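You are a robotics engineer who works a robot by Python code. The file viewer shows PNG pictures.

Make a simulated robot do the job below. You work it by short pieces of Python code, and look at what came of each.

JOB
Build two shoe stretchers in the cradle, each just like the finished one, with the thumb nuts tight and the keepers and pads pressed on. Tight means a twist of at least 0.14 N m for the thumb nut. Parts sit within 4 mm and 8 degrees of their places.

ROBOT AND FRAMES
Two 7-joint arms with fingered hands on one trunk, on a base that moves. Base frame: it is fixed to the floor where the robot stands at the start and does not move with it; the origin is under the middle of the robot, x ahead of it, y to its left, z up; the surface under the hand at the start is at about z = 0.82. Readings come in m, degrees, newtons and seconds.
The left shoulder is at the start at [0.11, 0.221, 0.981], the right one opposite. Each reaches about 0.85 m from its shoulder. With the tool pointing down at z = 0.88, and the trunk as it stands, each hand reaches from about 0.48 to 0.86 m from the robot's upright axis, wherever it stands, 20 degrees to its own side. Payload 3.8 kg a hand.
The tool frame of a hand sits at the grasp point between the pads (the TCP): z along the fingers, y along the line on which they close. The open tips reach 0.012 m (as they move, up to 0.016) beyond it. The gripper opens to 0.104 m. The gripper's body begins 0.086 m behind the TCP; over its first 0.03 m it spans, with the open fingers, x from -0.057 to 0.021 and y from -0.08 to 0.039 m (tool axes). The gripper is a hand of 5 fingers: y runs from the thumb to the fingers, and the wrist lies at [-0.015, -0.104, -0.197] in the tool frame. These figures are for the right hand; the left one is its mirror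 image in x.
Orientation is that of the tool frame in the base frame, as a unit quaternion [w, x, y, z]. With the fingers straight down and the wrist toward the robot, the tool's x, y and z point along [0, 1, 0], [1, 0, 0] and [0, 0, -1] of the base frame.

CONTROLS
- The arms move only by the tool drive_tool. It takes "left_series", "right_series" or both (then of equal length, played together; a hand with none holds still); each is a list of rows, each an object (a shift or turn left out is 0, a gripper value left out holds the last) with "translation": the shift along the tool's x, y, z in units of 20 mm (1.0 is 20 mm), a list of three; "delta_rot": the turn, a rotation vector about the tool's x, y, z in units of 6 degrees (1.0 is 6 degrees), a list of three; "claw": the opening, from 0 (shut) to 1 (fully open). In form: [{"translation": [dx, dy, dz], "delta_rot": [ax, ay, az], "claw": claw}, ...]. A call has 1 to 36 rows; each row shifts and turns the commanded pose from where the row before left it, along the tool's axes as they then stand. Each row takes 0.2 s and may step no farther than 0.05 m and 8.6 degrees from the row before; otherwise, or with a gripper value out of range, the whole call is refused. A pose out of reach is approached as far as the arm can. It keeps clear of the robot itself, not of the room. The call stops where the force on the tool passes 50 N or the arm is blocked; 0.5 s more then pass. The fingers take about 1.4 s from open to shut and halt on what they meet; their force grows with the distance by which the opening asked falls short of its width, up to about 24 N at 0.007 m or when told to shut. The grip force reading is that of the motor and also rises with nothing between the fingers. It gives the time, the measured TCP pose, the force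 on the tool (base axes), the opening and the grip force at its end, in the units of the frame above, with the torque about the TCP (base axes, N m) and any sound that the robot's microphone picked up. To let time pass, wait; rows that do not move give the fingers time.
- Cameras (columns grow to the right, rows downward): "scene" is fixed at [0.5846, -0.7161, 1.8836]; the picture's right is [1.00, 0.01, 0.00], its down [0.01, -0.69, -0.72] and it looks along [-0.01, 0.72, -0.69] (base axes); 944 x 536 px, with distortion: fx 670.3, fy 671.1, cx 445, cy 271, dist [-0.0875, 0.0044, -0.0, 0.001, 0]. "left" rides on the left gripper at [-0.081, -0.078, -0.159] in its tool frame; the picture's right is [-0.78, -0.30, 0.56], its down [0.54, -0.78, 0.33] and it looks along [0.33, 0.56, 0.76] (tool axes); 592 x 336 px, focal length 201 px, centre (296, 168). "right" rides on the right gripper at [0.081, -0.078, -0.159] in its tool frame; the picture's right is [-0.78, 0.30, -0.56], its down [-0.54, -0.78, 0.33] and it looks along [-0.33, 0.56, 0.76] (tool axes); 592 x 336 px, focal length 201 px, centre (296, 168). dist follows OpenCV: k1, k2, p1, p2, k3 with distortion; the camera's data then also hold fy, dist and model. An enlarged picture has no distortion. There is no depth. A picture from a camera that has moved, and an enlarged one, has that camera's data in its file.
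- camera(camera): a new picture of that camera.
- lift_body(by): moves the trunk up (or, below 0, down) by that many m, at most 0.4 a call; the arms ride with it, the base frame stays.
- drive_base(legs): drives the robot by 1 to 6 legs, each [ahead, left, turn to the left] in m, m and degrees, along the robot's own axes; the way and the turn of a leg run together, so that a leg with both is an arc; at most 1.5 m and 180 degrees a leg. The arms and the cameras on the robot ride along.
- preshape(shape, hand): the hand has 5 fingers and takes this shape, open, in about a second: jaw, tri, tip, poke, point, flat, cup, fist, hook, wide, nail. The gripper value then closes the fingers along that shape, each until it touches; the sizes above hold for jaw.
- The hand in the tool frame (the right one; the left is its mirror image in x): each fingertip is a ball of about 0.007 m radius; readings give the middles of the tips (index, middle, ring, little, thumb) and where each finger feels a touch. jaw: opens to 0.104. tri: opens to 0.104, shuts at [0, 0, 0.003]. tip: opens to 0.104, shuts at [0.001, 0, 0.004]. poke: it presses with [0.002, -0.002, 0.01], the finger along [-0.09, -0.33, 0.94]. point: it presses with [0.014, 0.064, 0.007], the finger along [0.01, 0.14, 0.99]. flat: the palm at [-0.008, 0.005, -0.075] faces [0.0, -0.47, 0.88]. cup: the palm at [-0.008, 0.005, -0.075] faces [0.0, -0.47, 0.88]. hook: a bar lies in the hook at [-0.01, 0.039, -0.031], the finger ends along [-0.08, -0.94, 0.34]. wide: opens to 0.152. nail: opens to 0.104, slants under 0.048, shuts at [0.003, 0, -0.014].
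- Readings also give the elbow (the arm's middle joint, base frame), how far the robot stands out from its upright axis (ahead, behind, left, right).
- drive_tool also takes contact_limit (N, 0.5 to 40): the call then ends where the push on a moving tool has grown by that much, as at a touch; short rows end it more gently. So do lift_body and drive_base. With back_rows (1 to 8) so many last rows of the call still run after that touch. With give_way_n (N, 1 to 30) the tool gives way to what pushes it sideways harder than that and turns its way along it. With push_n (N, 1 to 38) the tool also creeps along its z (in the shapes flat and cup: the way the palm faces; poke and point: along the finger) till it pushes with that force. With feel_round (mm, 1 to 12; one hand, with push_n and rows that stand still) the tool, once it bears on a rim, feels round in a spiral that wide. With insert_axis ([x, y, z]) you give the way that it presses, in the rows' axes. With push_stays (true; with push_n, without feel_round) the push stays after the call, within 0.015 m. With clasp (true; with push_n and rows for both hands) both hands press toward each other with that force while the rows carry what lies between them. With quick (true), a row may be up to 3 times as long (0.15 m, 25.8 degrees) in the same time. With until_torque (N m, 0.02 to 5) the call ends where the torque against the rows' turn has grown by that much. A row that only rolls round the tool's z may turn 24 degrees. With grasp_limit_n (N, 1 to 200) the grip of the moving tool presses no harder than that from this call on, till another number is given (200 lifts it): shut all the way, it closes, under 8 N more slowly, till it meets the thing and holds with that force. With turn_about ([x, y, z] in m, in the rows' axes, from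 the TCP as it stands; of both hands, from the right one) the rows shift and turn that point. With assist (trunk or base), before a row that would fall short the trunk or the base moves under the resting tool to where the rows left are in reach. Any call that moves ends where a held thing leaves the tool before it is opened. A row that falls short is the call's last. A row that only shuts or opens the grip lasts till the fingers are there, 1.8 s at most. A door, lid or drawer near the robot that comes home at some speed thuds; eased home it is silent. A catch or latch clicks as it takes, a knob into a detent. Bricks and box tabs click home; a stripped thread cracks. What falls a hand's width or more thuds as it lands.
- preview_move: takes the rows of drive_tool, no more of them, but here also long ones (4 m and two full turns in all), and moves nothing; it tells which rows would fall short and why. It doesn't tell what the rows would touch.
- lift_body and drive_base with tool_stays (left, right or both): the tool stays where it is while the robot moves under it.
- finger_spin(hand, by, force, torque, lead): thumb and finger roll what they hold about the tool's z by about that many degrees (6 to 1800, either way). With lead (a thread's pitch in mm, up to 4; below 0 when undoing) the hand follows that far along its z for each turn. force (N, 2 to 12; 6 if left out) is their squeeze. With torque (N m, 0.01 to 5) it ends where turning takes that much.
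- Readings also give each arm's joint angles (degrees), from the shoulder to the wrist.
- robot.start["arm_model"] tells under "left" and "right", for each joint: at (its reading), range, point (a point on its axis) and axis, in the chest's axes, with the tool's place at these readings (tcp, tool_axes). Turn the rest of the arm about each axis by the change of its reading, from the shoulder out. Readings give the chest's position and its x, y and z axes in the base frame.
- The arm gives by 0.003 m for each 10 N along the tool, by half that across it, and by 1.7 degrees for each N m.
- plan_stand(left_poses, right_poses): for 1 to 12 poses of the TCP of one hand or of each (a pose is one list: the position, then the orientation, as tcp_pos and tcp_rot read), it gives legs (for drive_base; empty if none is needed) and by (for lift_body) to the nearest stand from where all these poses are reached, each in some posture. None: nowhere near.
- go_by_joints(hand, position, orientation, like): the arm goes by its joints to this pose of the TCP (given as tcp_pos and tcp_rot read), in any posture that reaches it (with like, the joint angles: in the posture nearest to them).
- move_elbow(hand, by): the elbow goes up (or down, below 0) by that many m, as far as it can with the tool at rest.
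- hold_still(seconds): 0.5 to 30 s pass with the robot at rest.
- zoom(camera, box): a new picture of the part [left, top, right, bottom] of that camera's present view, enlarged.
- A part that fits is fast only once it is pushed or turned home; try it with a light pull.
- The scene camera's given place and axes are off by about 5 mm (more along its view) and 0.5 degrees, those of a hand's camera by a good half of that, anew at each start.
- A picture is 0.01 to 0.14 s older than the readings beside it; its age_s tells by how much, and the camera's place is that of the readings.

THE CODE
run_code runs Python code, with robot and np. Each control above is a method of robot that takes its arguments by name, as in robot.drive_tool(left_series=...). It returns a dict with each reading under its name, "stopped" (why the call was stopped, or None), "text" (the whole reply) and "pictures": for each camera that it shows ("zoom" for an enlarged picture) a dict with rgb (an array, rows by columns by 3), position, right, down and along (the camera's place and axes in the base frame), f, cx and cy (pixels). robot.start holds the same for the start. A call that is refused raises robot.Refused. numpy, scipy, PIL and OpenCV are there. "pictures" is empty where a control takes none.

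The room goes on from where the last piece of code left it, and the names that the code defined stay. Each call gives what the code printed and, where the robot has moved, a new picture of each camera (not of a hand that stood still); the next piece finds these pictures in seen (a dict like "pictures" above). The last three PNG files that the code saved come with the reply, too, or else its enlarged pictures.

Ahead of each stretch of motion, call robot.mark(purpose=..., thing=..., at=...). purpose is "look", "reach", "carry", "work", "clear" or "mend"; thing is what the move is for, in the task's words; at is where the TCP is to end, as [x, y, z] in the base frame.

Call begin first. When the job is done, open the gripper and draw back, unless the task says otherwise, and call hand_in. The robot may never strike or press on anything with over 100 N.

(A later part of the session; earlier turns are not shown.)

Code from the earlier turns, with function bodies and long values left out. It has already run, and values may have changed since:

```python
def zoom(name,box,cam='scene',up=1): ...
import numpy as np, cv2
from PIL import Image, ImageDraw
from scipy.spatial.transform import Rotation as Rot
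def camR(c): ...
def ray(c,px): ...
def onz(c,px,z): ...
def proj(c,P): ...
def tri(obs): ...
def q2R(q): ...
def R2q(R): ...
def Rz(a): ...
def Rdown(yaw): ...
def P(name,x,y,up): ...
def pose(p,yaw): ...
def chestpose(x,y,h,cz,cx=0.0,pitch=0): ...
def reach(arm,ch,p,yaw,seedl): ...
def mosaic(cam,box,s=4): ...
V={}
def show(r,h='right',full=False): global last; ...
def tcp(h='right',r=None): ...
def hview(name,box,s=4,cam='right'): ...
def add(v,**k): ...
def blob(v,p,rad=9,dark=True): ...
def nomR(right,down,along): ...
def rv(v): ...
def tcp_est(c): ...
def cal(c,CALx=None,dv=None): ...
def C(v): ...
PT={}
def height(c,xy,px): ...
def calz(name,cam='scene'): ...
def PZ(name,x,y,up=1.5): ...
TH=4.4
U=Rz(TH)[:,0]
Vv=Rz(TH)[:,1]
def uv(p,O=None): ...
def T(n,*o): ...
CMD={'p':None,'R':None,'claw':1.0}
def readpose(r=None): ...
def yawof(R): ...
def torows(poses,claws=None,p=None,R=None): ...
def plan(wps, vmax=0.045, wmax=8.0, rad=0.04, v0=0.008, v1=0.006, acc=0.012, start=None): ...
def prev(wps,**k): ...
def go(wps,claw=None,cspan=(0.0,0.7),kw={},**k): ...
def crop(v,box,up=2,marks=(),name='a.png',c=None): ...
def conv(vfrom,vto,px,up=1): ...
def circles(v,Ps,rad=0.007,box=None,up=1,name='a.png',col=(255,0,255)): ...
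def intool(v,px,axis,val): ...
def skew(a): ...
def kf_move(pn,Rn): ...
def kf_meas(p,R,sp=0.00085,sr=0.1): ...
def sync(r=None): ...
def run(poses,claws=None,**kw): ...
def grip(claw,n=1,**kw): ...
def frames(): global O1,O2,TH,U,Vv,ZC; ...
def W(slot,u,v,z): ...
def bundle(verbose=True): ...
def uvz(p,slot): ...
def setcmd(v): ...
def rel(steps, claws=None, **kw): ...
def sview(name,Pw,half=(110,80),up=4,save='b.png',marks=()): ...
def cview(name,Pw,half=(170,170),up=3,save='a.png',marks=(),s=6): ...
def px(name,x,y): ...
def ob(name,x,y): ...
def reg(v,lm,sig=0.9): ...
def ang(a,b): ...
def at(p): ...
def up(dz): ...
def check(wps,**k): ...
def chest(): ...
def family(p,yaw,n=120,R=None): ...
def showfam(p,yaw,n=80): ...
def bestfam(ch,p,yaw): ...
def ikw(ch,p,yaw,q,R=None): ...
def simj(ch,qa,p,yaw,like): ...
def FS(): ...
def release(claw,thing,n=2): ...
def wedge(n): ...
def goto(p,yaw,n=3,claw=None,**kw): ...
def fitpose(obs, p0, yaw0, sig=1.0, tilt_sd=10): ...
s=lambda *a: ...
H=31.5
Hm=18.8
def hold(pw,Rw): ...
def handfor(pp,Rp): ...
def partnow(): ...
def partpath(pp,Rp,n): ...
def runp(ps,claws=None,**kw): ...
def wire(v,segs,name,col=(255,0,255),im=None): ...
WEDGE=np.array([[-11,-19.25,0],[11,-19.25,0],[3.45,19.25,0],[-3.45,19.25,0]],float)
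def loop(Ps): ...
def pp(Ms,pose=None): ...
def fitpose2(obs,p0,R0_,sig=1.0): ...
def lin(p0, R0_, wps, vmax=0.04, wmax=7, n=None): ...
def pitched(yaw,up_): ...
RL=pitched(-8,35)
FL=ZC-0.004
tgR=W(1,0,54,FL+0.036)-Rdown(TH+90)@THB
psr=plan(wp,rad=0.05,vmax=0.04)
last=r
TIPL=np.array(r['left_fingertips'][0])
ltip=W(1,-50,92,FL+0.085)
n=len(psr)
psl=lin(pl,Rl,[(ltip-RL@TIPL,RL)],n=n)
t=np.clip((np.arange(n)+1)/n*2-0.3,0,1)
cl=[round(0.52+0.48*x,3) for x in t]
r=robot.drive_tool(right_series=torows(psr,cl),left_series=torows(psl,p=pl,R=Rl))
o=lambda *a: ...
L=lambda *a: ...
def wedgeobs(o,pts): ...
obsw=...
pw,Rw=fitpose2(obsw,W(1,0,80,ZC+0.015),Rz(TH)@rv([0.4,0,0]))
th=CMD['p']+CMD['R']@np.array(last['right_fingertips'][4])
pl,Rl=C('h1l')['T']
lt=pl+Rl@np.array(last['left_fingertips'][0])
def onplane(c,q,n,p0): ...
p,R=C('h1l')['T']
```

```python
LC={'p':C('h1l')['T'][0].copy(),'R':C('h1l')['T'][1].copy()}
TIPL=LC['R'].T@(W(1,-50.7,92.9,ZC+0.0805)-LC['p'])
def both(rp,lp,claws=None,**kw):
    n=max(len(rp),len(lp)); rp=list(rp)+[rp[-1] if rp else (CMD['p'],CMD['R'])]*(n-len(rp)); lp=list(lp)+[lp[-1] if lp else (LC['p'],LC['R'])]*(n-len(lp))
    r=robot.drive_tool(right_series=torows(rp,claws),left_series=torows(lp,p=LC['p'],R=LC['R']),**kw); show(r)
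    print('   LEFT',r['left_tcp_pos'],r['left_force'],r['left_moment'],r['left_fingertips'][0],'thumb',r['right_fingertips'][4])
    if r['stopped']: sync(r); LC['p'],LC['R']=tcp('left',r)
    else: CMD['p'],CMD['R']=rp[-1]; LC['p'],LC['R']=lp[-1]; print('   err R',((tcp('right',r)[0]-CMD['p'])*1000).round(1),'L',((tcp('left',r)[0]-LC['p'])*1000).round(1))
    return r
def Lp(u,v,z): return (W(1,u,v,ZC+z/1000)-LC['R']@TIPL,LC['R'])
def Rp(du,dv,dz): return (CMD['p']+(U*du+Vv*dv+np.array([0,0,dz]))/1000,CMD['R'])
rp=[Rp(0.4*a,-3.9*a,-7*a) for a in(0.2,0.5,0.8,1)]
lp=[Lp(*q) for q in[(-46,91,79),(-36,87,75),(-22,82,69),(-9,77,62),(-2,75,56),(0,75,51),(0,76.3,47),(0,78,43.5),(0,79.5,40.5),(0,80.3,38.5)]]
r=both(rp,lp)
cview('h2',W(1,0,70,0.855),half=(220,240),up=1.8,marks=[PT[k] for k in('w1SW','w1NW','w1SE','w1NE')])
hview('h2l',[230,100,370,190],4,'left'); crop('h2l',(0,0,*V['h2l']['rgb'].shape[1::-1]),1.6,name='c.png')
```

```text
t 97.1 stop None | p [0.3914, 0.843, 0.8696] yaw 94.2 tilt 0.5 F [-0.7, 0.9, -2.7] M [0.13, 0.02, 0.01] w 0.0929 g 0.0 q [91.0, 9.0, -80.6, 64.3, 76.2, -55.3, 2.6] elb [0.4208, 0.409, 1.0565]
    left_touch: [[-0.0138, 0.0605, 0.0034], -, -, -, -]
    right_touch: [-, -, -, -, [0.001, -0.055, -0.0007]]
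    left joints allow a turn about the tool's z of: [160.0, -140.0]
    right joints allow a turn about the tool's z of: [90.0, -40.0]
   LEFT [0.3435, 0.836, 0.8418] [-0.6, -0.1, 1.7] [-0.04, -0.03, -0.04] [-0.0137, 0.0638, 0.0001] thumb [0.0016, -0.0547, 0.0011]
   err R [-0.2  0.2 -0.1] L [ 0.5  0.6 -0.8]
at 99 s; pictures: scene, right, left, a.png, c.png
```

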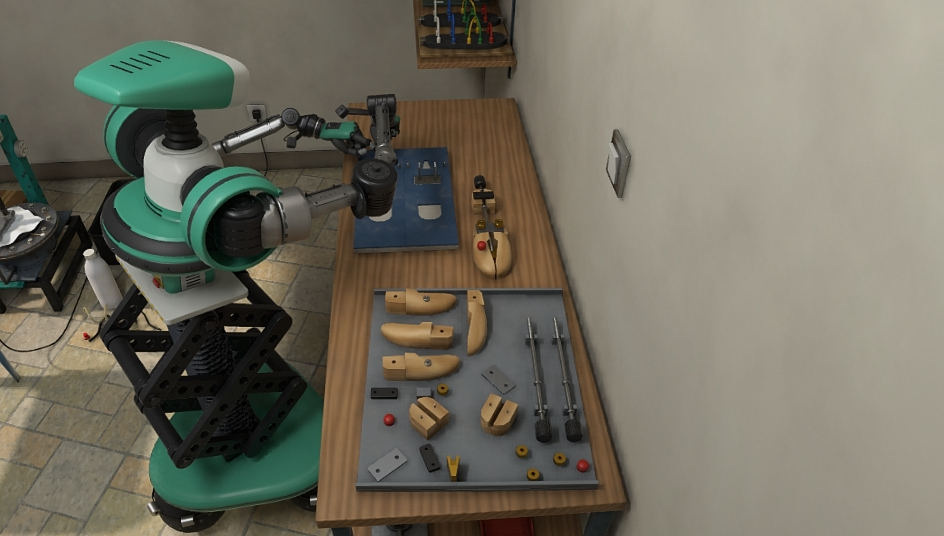

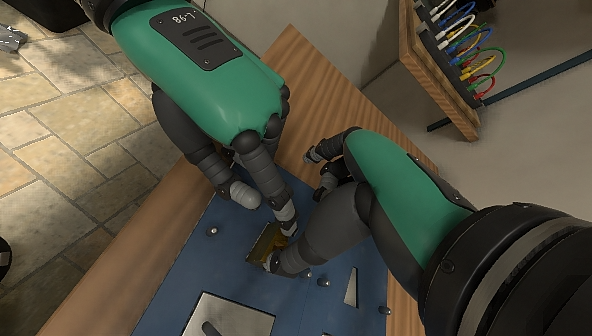

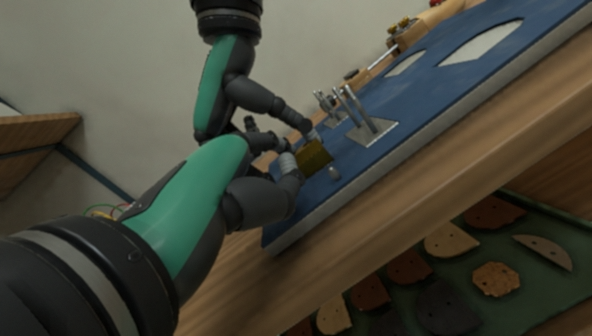

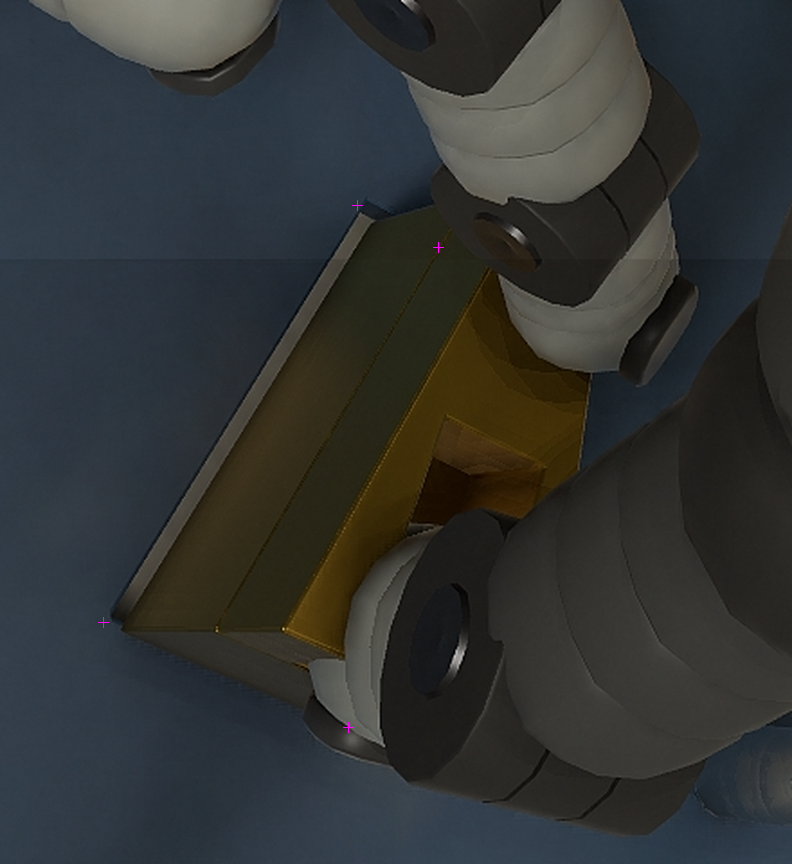

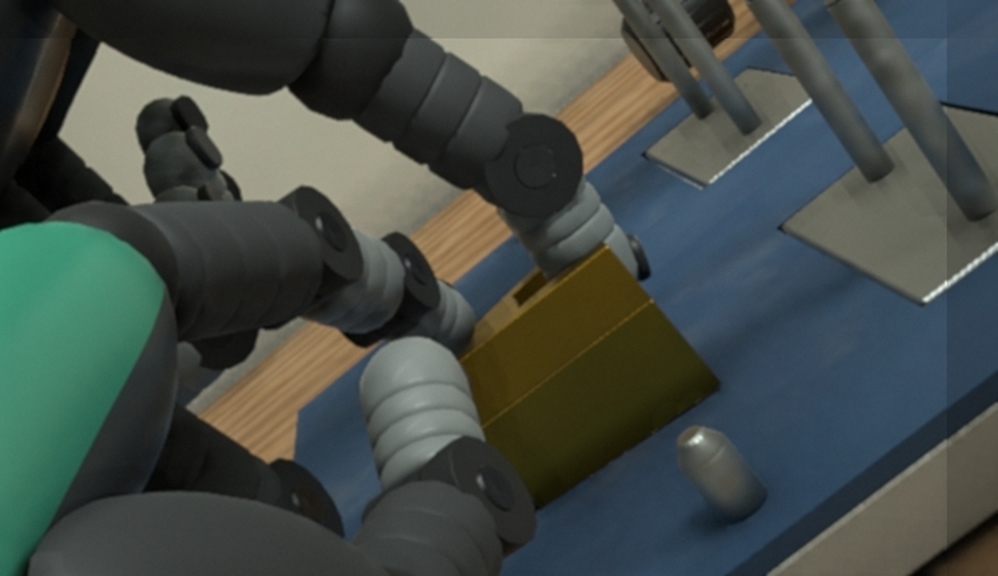

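```python
V['h2l']['box']=(0,0); V['h2l']['up']=1.6
reg('h2',[('w1SW',px('h2',110,619)),('w1NW',px('h2',366,196))])
reg('h2l',[('pn1',px('h2l',694,438)),('r1NW',px('h2l',922,305)),('r1NE',px('h2l',778,229)),('r2NW',px('h2l',704,187)),('r2NE',px('h2l',643,154))],sig=1.2)
o=lambda *a:ob('h2',*a); L=lambda *a:ob('h2l',*a)
obsw=wedgeobs(o,[(374,220),None,None,None,(123,629),(217,630),(284,630),(447,416)])+wedgeobs(L,[None,None,None,None,(720,386),(652,298),(607,245),None])
pw,Rw=fitpose2(obsw,W(1,0,70,ZC+0.002),Rz(TH)); print(uvz(pw,1),Rot.from_matrix(Rz(TH).T@Rw).as_rotvec(degrees=True),[uvz(q,1) for q in pp(WEDGE,(pw,Rw))])
```

```text
reg h2 [ 0.1 -0.4 -1.3] [-0.   -0.   -0.03] res [ 0.3 -1.2 -0.6  1.6]
reg h2l [ 0.7 -0.8  1. ] [ 0.05  0.14 -0.01] res [-2.3 -4.2  1.5  2.3  0.1  0.   1.4  1.3 -0.1  0.6]
res [2.2 2.4 1.  1.8 1.3 2.5 2.2 2. ] sd [0.1 0.1 0.2] [0.2 0.3 0.3]
[-0.2 69.1  1.4] [ 0.3104 -0.2512  0.0833] [array([-11.2,  49.9,   1.3]), array([10.8, 49.9,  1.4]), array([ 3.2, 88.4,  1.5]), array([-3.7, 88.4,  1.5])]
at 99 s; pictures: none, as the robot has not moved
```

```python
def Lr(du,dv,dz): return (LC['p']+(U*du+Vv*dv+np.array([0,0,dz]))/1000,LC['R'])
st=[(0.1,0.8,0),(0.2,1.4,-0.5),(0.2,1.4,-2),(0.2,1.4,-3.8),(0.2,1.4,-5.3)]
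r=both([Rp(*q) for q in st],[Lr(*q) for q in st]+[Lr(0.2,1.4,-7),Lr(0.2,1.4,-8.5),Lr(0.2,1.4,-10),Lr(0.2,1.4,-10),Lr(0.2,1.4,-10)])
cview('h3',W(1,0,70,0.855),half=(220,240),up=1.5,marks=[PT[k] for k in('w1SW','w1NW','w1SE','w1NE')])
hview('h3l',[230,100,370,190],4,'left'); crop('h3l',(0,0,*V['h3l']['rgb'].shape[1::-1]),1.2,name='c.png')
```

```text
t 103.5 stop None | p [0.3906, 0.8445, 0.8675] yaw 94.4 tilt 0.4 F [0.7, 2.7, 4.6] M [-0.34, 0.01, 0.02] w 0.0922 g 0.0 q [91.5, 8.0, -81.9, 62.5, 77.5, -55.0, 1.8] elb [0.4201, 0.4126, 1.0599]
    left_mean force: [-0.83, 2.4, 4.9]
    left_touch: [[-0.0139, 0.0615, 0.0032], -, -, -, -]
    right_mean force: [1.42, 2.33, 4.71]
    right_touch: [-, -, -, -, [0.001, -0.0556, 0.0009]]
    left joints allow a turn about the tool's z of: [160.0, -130.0]
    right joints allow a turn about the tool's z of: [90.0, -40.0]
   LEFT [0.3436, 0.8365, 0.835] [-0.5, 3.0, 6.7] [-0.16, -0.29, 0.12] [-0.0141, 0.0651, -0.001] thumb [0.0016, -0.0547, 0.0011]
   err R [-1.   0.3  3.1] L [ 0.5 -0.3  2.4]
at 105 s; pictures: scene, left, a.png, c.png
```

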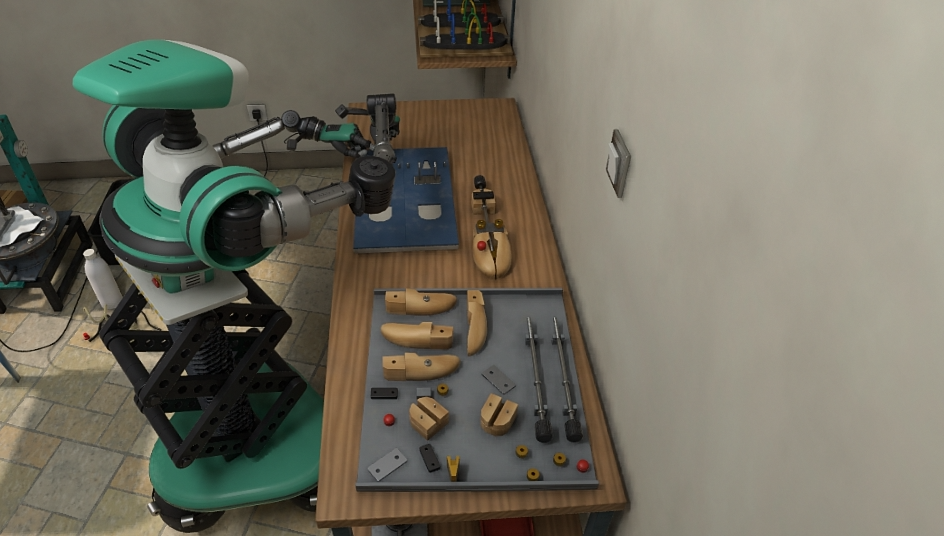

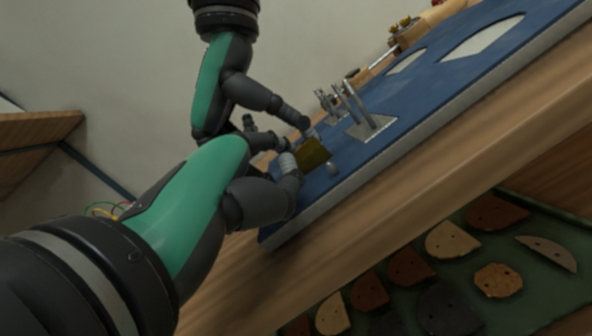

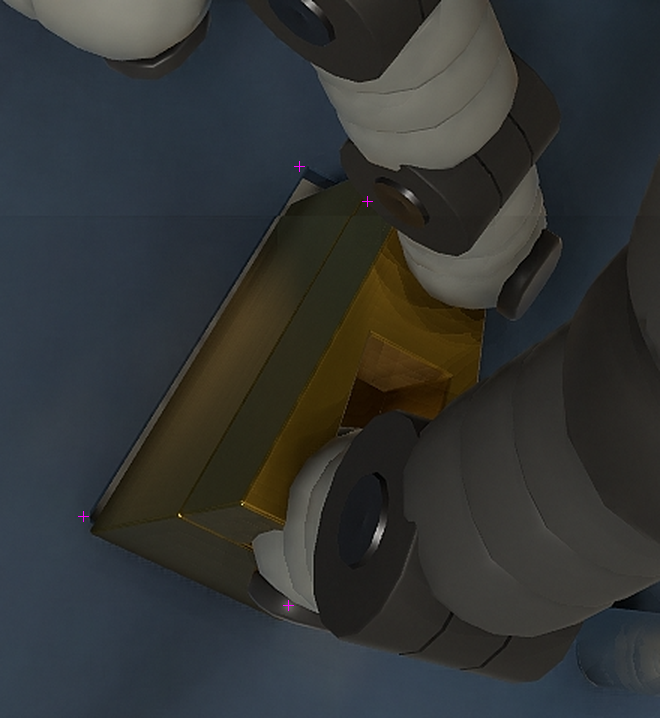

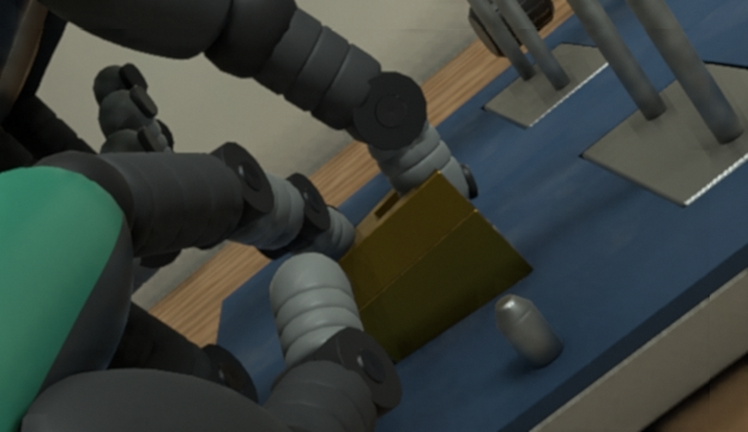

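```python
r=both([Rp(*q) for q in[(0,0.5,2),(0,1.2,3.8),(0,2.4,3.8),(0,2.8,3),(0,2.4,1.5),(0,1.8,0),(0,1.5,-0.3)]],[Lr(*q) for q in[(0,0.3,2),(0,0.8,3.5),(0,1.6,3.5),(0,1.8,3),(0,1.6,1.5),(0,1.2,0),(0,1,-1.5),(0,1,-1.5),(0,1,-1.5)]])
cview('h3',W(1,0,70,0.855),half=(220,240),up=1.5,marks=[PT[k] for k in('w1SW','w1NW','w1SE','w1NE')])
hview('h3l',[230,100,370,190],4,'left'); crop('h3l',(0,0,*V['h3l']['rgb'].shape[1::-1]),1.2,name='c.png')
```

```text
t 109.3 stop None | p [0.3912, 0.8452, 0.8672] yaw 94.4 tilt 0.3 F [0.7, 1.8, 4.3] M [-0.29, 0.01, 0.06] w 0.0929 g 0.1 q [91.4, 7.6, -81.7, 61.9, 77.5, -55.0, 1.5] elb [0.4187, 0.4119, 1.0617]
    left_mean force: [-0.69, 0.05, 8.78]
    left_touch: [[-0.0138, 0.0604, 0.0041], -, -, -, -]
    right_mean force: [1.39, 1.45, 4.51]
    right_touch: [-, -, -, -, [0.0025, -0.0554, -0.0011]]
    left joints allow a turn about the tool's z of: [160.0, -130.0]
    right joints allow a turn about the tool's z of: [90.0, -40.0]
   LEFT [0.3436, 0.8366, 0.8354] [-2.5, 0.4, 8.5] [-0.2, -0.48, -0.04] [-0.0137, 0.063, 0.0001] thumb [0.001, -0.0558, 0.0013]
   err R [-0.3 -0.5  3.1] L [ 0.5 -1.2  4.3]
at 111 s; pictures: scene, a.png, c.png
```

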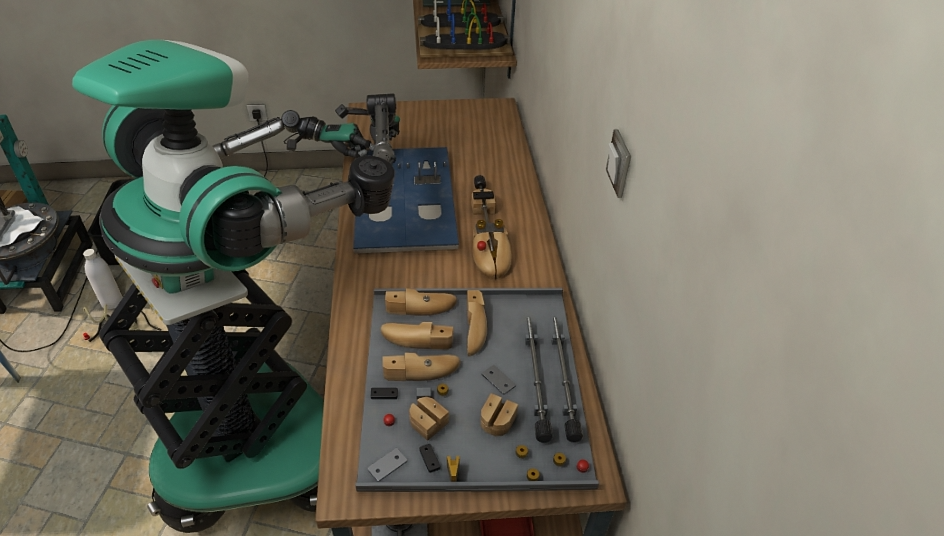

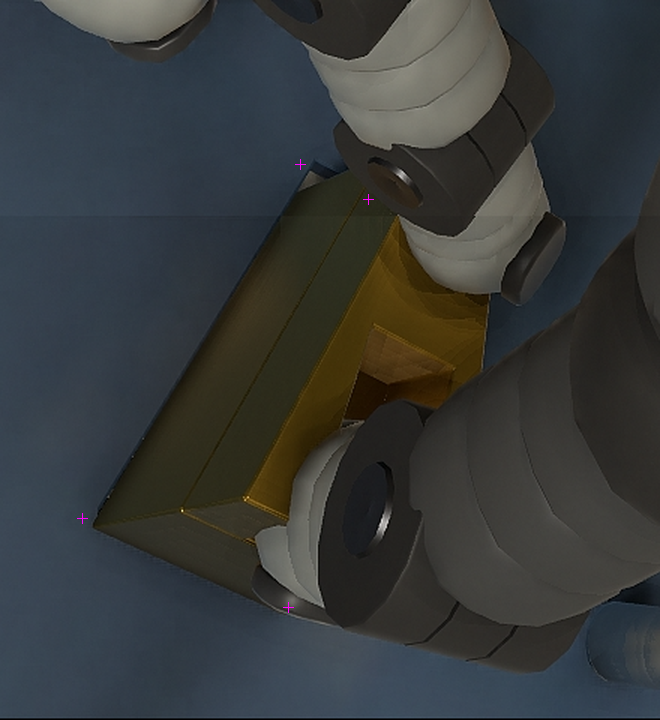

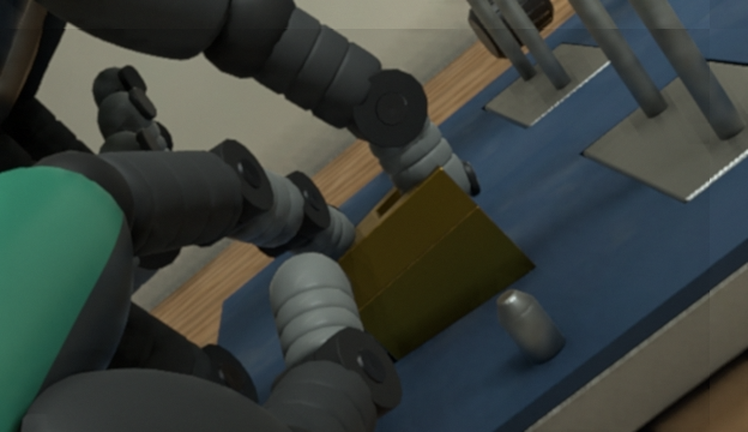

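```python
V['h3l']['box']=(0,0); V['h3l']['up']=1.2
cview('h3b',W(1,-15,0,0.86),half=(260,150),up=1.5,marks=[PT[k] for k in('r1NW','r1NE','t1W','t1E')],save='b.png')
cview('h3',W(1,-5,68,0.848),half=(150,170),up=3,marks=[PT[k] for k in('w1SW','w1NW')])
```

```text
at 114 s; pictures: b.png, a.png
```

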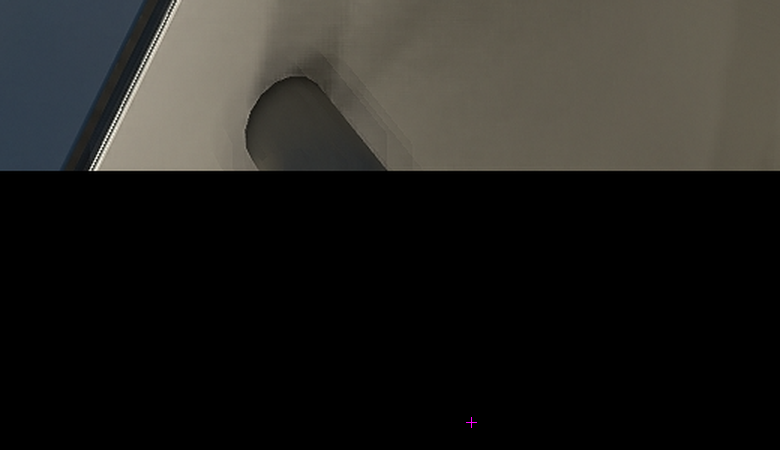

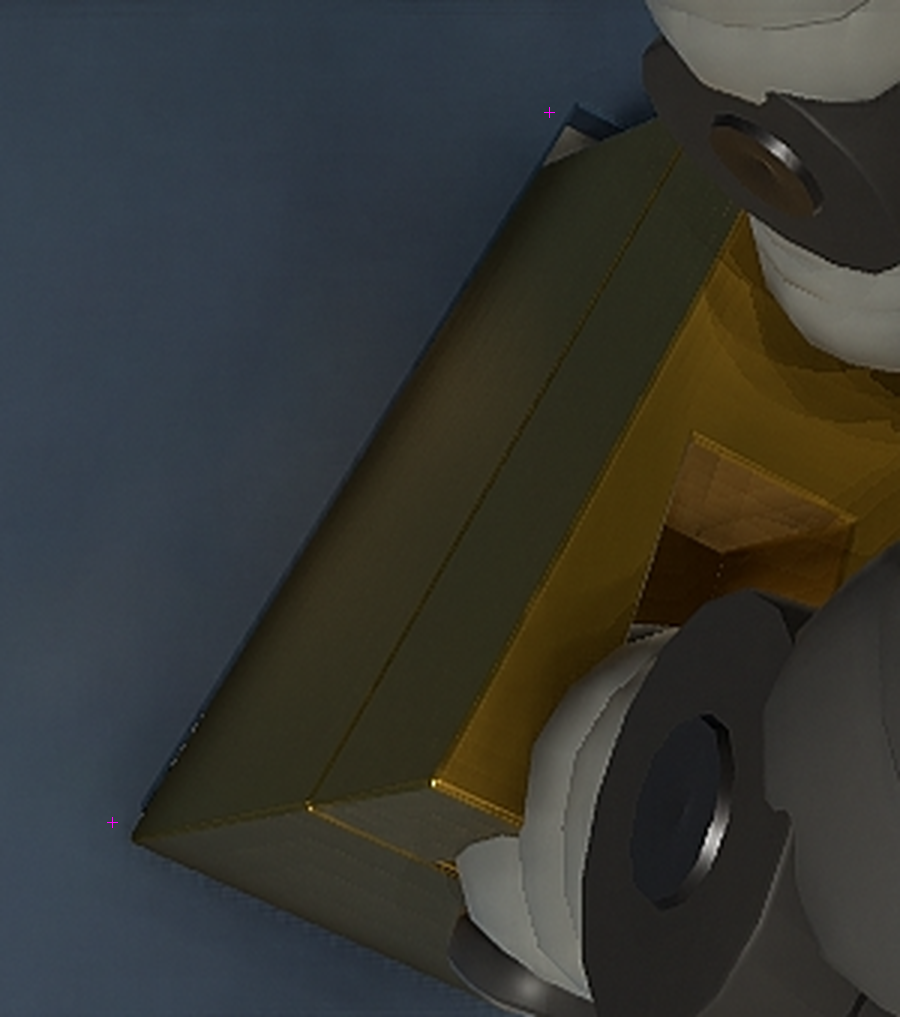

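```python
r=both([Rp(*q) for q in[(0,0,1),(0.2,0.3,3.5),(0.6,1.2,5.5),(1.3,2.8,5.5),(1.5,3.4,5),(1.5,3.4,3.5),(1.3,3.0,2),(1.2,2.4,1)]],[Lr(*q) for q in[(0,0,4),(0,0,9),(0,0,12),(0,0,13)]])
cview('h4',W(1,-5,68,0.848),half=(150,170),up=2.2,marks=[PT[k] for k in('w1SW','w1NW')])
hview('h4l',[230,100,370,190],4,'left'); crop('h4l',(0,0,*V['h4l']['rgb'].shape[1::-1]),1.2,name='c.png')
```

```text
t 118.1 stop None | p [0.3921, 0.8482, 0.8657] yaw 94.2 tilt 0.1 F [0.2, -0.8, 0.8] M [-0.05, 0.01, -0.02] w 0.0939 g 0.1 q [91.2, 7.3, -81.5, 61.3, 77.3, -54.6, 1.1] elb [0.4163, 0.4164, 1.0631]
    right_touch: [-, -, -, -, [0.0027, -0.0567, -0.0009]]
    left joints allow a turn about the tool's z of: [160.0, -150.0]
    right joints allow a turn about the tool's z of: [90.0, -40.0]
   LEFT [0.3446, 0.8374, 0.844] [-0.7, -0.6, 0.3] [0.01, 0.03, 0.02] [-0.0145, 0.0604, 0.0009] thumb [0.0019, -0.0577, 0.0011]
   err R [-0.5  0.   0.6] L [ 1.5 -0.4 -0.1]
at 120 s; pictures: scene, left, a.png, c.png
```

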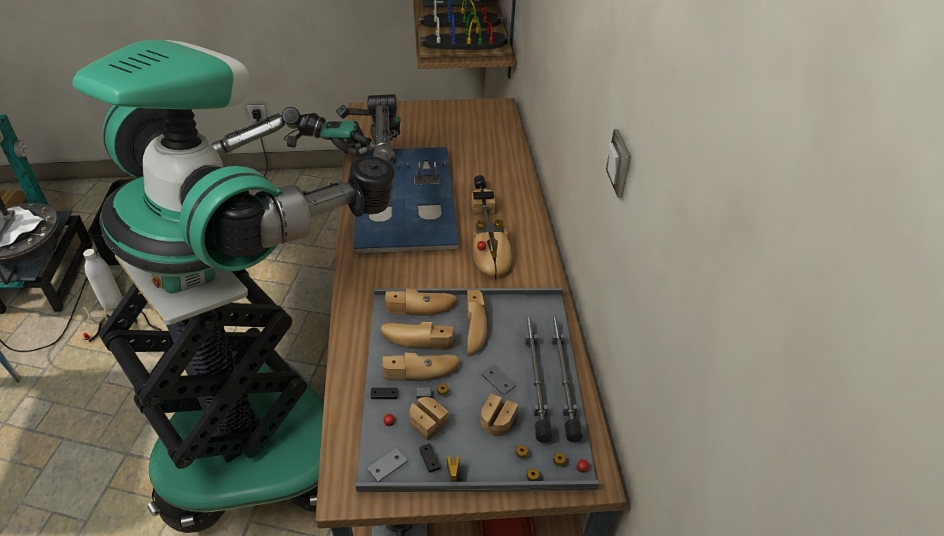

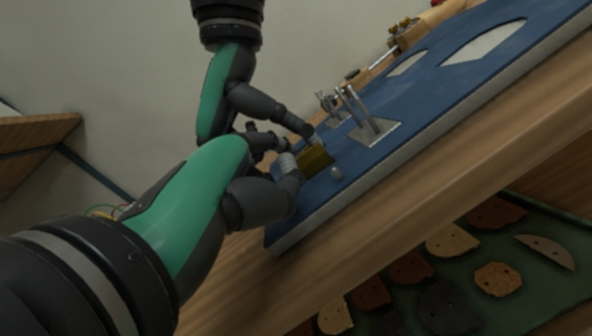

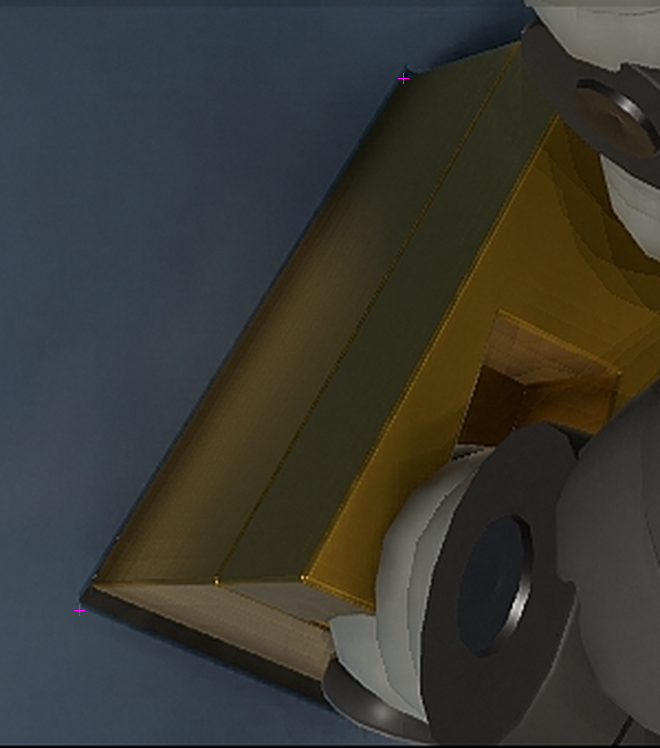

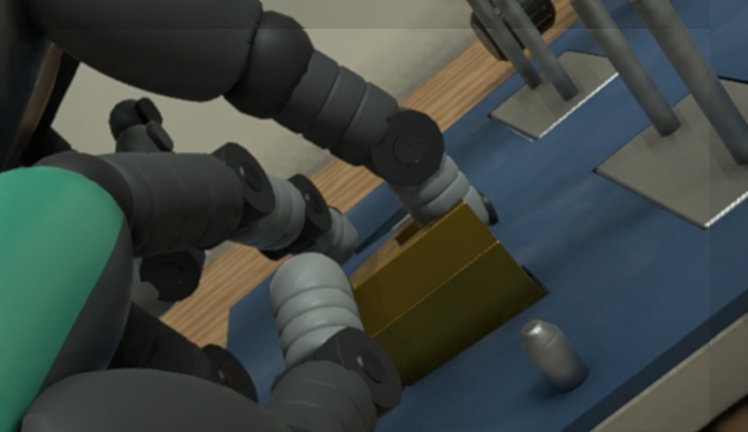

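```python
lp=[Lr(0,0.5,-z) for z in(3,6,9,12,14.5,16)]
rp=[Rp(0,0,0)]*6+[Rp(0,-a,b) for a,b in[(1,0),(3,0),(5,0.3),(7,0.6),(9,1),(11,1.3),(13,1.6),(15,2),(15,2),(15,2)]]
r=both(rp,lp)
cview('h5',W(1,-2,62,0.855),half=(200,220),up=1.6,marks=[PT[k] for k in('w1SW','w1NW')])
hview('h5l',[230,100,370,190],4,'left'); crop('h5l',(0,0,*V['h5l']['rgb'].shape[1::-1]),1.2,name='c.png')
```

```text
t 125.5 stop None | p [0.394, 0.8345, 0.8674] yaw 94.2 tilt 0.4 F [1.0, 6.2, -2.9] M [0.11, -0.01, -0.03] w 0.0914 g 0.0 q [90.8, 11.0, -81.5, 66.8, 76.2, -54.7, 3.3] elb [0.4279, 0.4013, 1.0572]
    left_mean force: [-0.33, -2.25, 10.75]
    left_touch: [[-0.0138, 0.0621, 0.0033], -, -, -, -]
    right_mean force: [-0.23, 5.79, -3.11]
    right_touch: [-, -, -, -, [0.0033, -0.0465, 0.001]]
    left joints allow a turn about the tool's z of: [160.0, -130.0]
    right joints allow a turn about the tool's z of: [100.0, -40.0]
   LEFT [0.345, 0.8373, 0.8344] [0.2, -3.1, 10.8] [-0.12, -0.49, -0.17] [-0.0137, 0.0646, -0.001] thumb [0.0009, -0.0464, 0.0024]
   err R [0.3 1.3 0.3] L [ 2.  -1.   6.3]
at 127 s; pictures: scene, right, left, a.png, c.png
```

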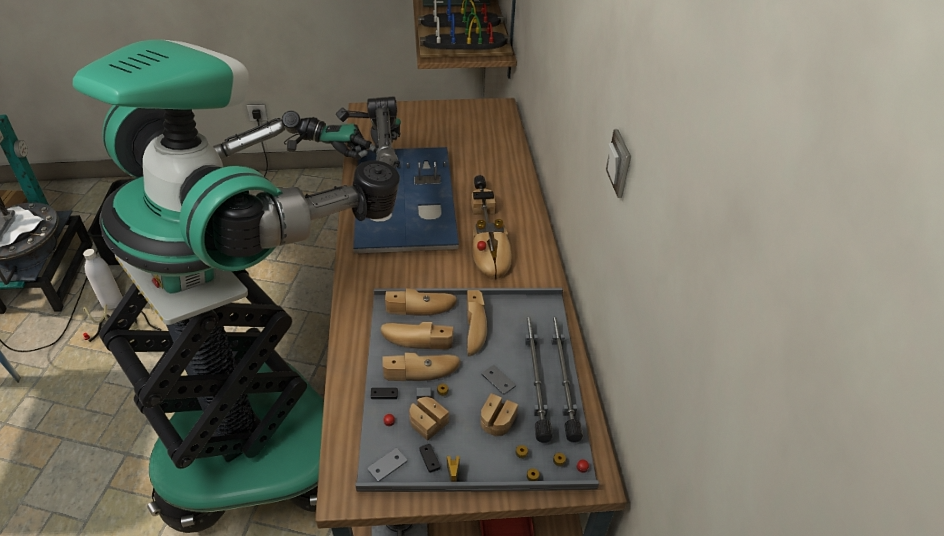

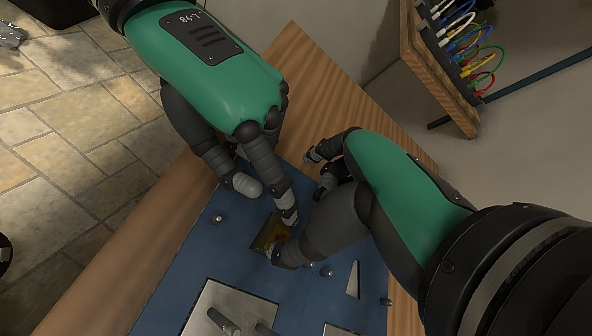

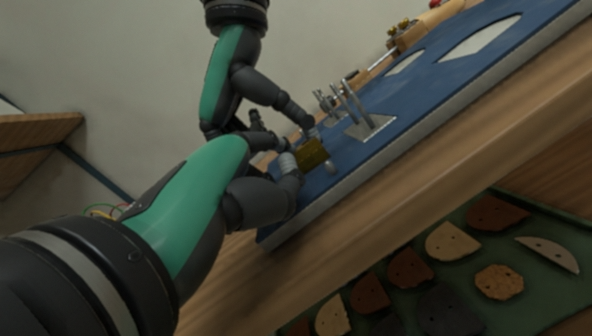

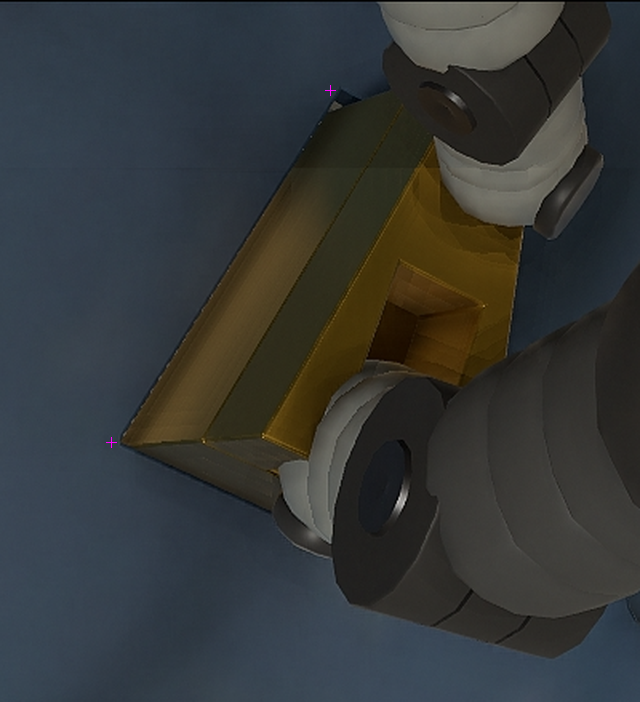

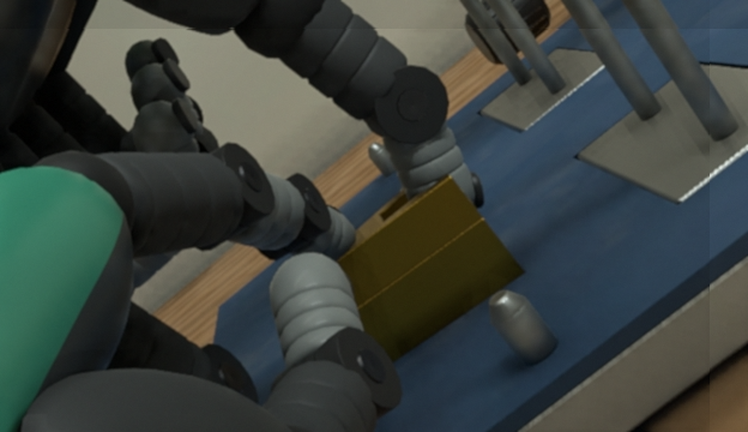

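```python
lp=[Lr(0,0.8,-2),Lr(0,1.5,-4)]
rp=[Rp(0,0,-1),Rp(0,-1,-2)]+[Rp(0,-a,-2.5) for a in(3,5,7,9,11,13,14,14,14)]
r=both(rp,lp)
cview('h5',W(1,-2,62,0.855),half=(200,220),up=1.4,marks=[PT[k] for k in('w1SW','w1NW')])
hview('h5l',[230,100,370,190],4,'left'); crop('h5l',(0,0,*V['h5l']['rgb'].shape[1::-1]),1.2,name='c.png')
```

```text
t 132.6 stop None | p [0.3944, 0.8199, 0.8625] yaw 94.1 tilt 0.1 F [0.4, -0.9, 0.4] M [0.03, 0.01, 0.0] w 0.0975 g 0.1 q [90.1, 13.6, -81.7, 70.5, 75.4, -54.9, 4.6] elb [0.4347, 0.389, 1.0534]
    left_mean force: [1.02, -4.13, 16.04]
    left_touch: [[-0.0143, 0.0596, 0.003], -, -, -, -]
    right_mean force: [0.18, 3.18, 0.09]
    left joints allow a turn about the tool's z of: [150.0, -120.0]
    right joints allow a turn about the tool's z of: [110.0, -50.0]
   LEFT [0.345, 0.837, 0.8357] [1.7, -3.8, 15.9] [-0.23, -0.7, -0.14] [-0.014, 0.0619, 0.0009] thumb [0.0003, -0.0594, 0.0009]
   err R [-0.3  0.6 -2.1] L [ 2.1 -2.8 11.6]
at 134 s; pictures: scene, right, left, a.png, c.png
```

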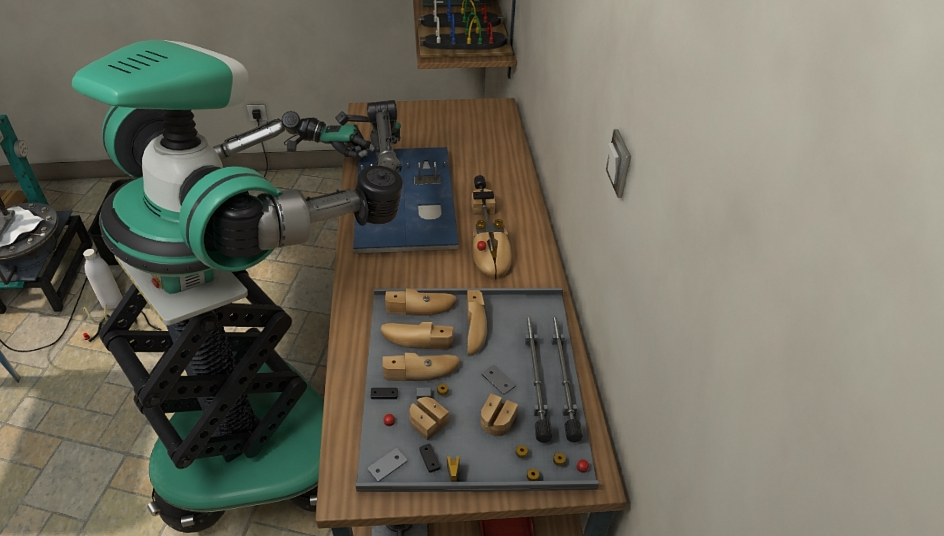

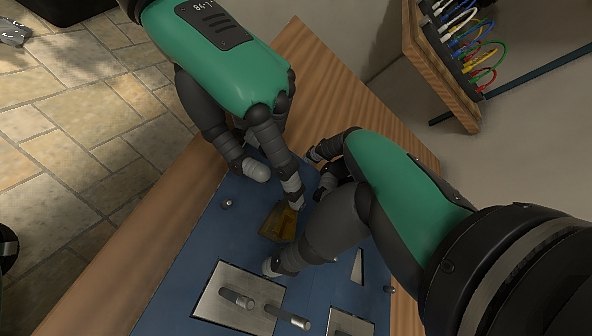

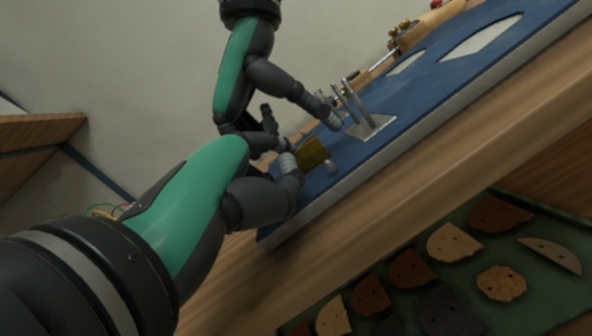

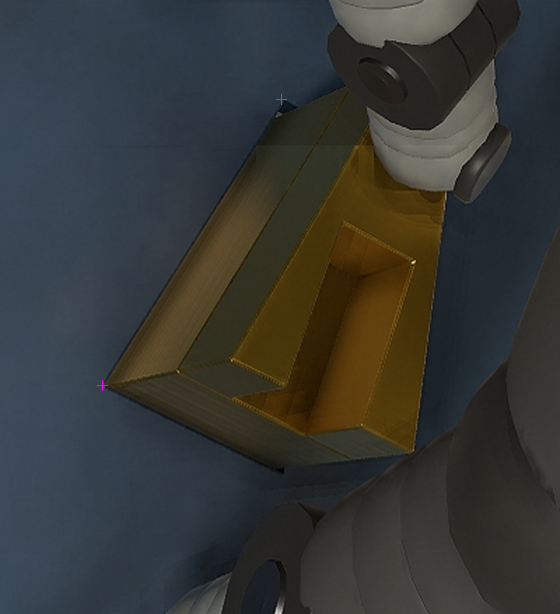

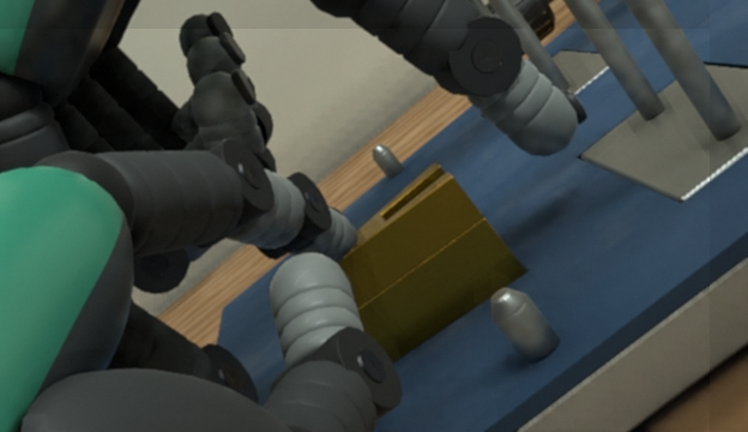

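```python
CMD['yaw']=TH+90; kf_meas(*readpose())
c=C('g3')
for k,q in dict(W2a=(249,388),W2t1=(355,238),W2t2=(381,255)).items(): PT[k+'n']=onz(c,q,0.8596)
tip=(PT['W2t1n']+PT['W2t2n'])/2; yw=-89.0; dirw=Rz(yw)[:,0]; mid=tip-dirw*0.01925
def pv(yaw,up_): return -up_*Rz(yaw)[:,1]
tg=np.array([mid[0],mid[1],0.868])
wp=[(CMD['p']+Vv*0.01+[0,0,0.085],CMD['yaw']),([0.66,0.35,0.96],0),(tg+[0,0,0.08],yw,pv(yw,13)),(tg,yw,pv(yw,13))]
print(check(wp,rad=0.04))
psr=plan(wp,rad=0.04,v0=0.005); n=len(psr); print(n)
l0_=LC['p']; lp=[Lr(0,0,0)]*3+[Lr(0,-0.5,5),Lr(0,-1,13),Lr(0,-1,22),Lr(-4,0,33)]
lp+=lin(lp[-1][0],LC['R'],[(l0_+[-0.06,0.0,0.07],LC['R']),(l0_+[-0.21,0.0,0.085],LC['R'])],n=14)
print(robot.preview_move(left_series=torows(lp,p=LC['p'],R=LC['R']))['text'])
robot.mark(purpose='reach',thing='wedge',at=at(tg+[0,0,-0.018]))
t=np.clip((np.arange(n)+1)/n*2.5-0.7,0,1); cl=[round(1-0.47*x,3) for x in t]
P0,R0_=CMD['p'].copy(),CMD['R'].copy(); r=both(psr,lp,cl); CMD['claw']=0.53; CMD['yaw']=yw
CMD['p'],CMD['R']=P0,R0_; kf_move(*psr[-1]); kf_meas(*readpose())
cview('g4',mid,half=(200,240),up=1.8,marks=[PT[k] for k in('W2an','W2t1n','W2t2n')]); print(r['right_fingertips'])
sview('g4s',W(1,60,40,0.85),half=(300,130),up=1.8)
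```

```text
True
31
every row is in reach
left fingertips at the last pose, as now bent (base frame): [[0.182, 0.818, 0.944], [0.097, 0.855, 0.952], [0.094, 0.87, 0.954], [0.093, 0.883, 0.958], [0.141, 0.82, 0.948]]
t 143.9 stop None | p [0.5927, -0.1212, 0.8727] yaw -89.0 tilt 13.3 F [-0.3, 0.1, -0.2] M [-0.01, 0.01, -0.01] w 0.0552 g 0.0 q [96.4, 124.2, -98.7, 102.6, 42.8, -96.0, 112.1] elb [0.2647, -0.0574, 1.1105]
    left joints allow a turn about the tool's z of: [160.0, -50.0]
    right joints allow a turn about the tool's z of: [80.0, -250.0]
   LEFT [0.1333, 0.8389, 0.9089] [0.1, -0.3, -0.4] [-0.03, 0.04, -0.02] [-0.0141, 0.0632, -0.0001] thumb [-0.0003, -0.0361, 0.003]
   err R [0.3 0.4 4.7] L [ 0.4 -0.9 -0.2]
[[0.0003, 0.0342, 0.0039], [-0.0083, -0.0033, -0.0473], [-0.0257, -0.0069, -0.0555], [-0.0365, -0.009, -0.0621], [-0.0003, -0.0361, 0.003]]
at 144 s; pictures: scene, right, left, a.png, b.png
```

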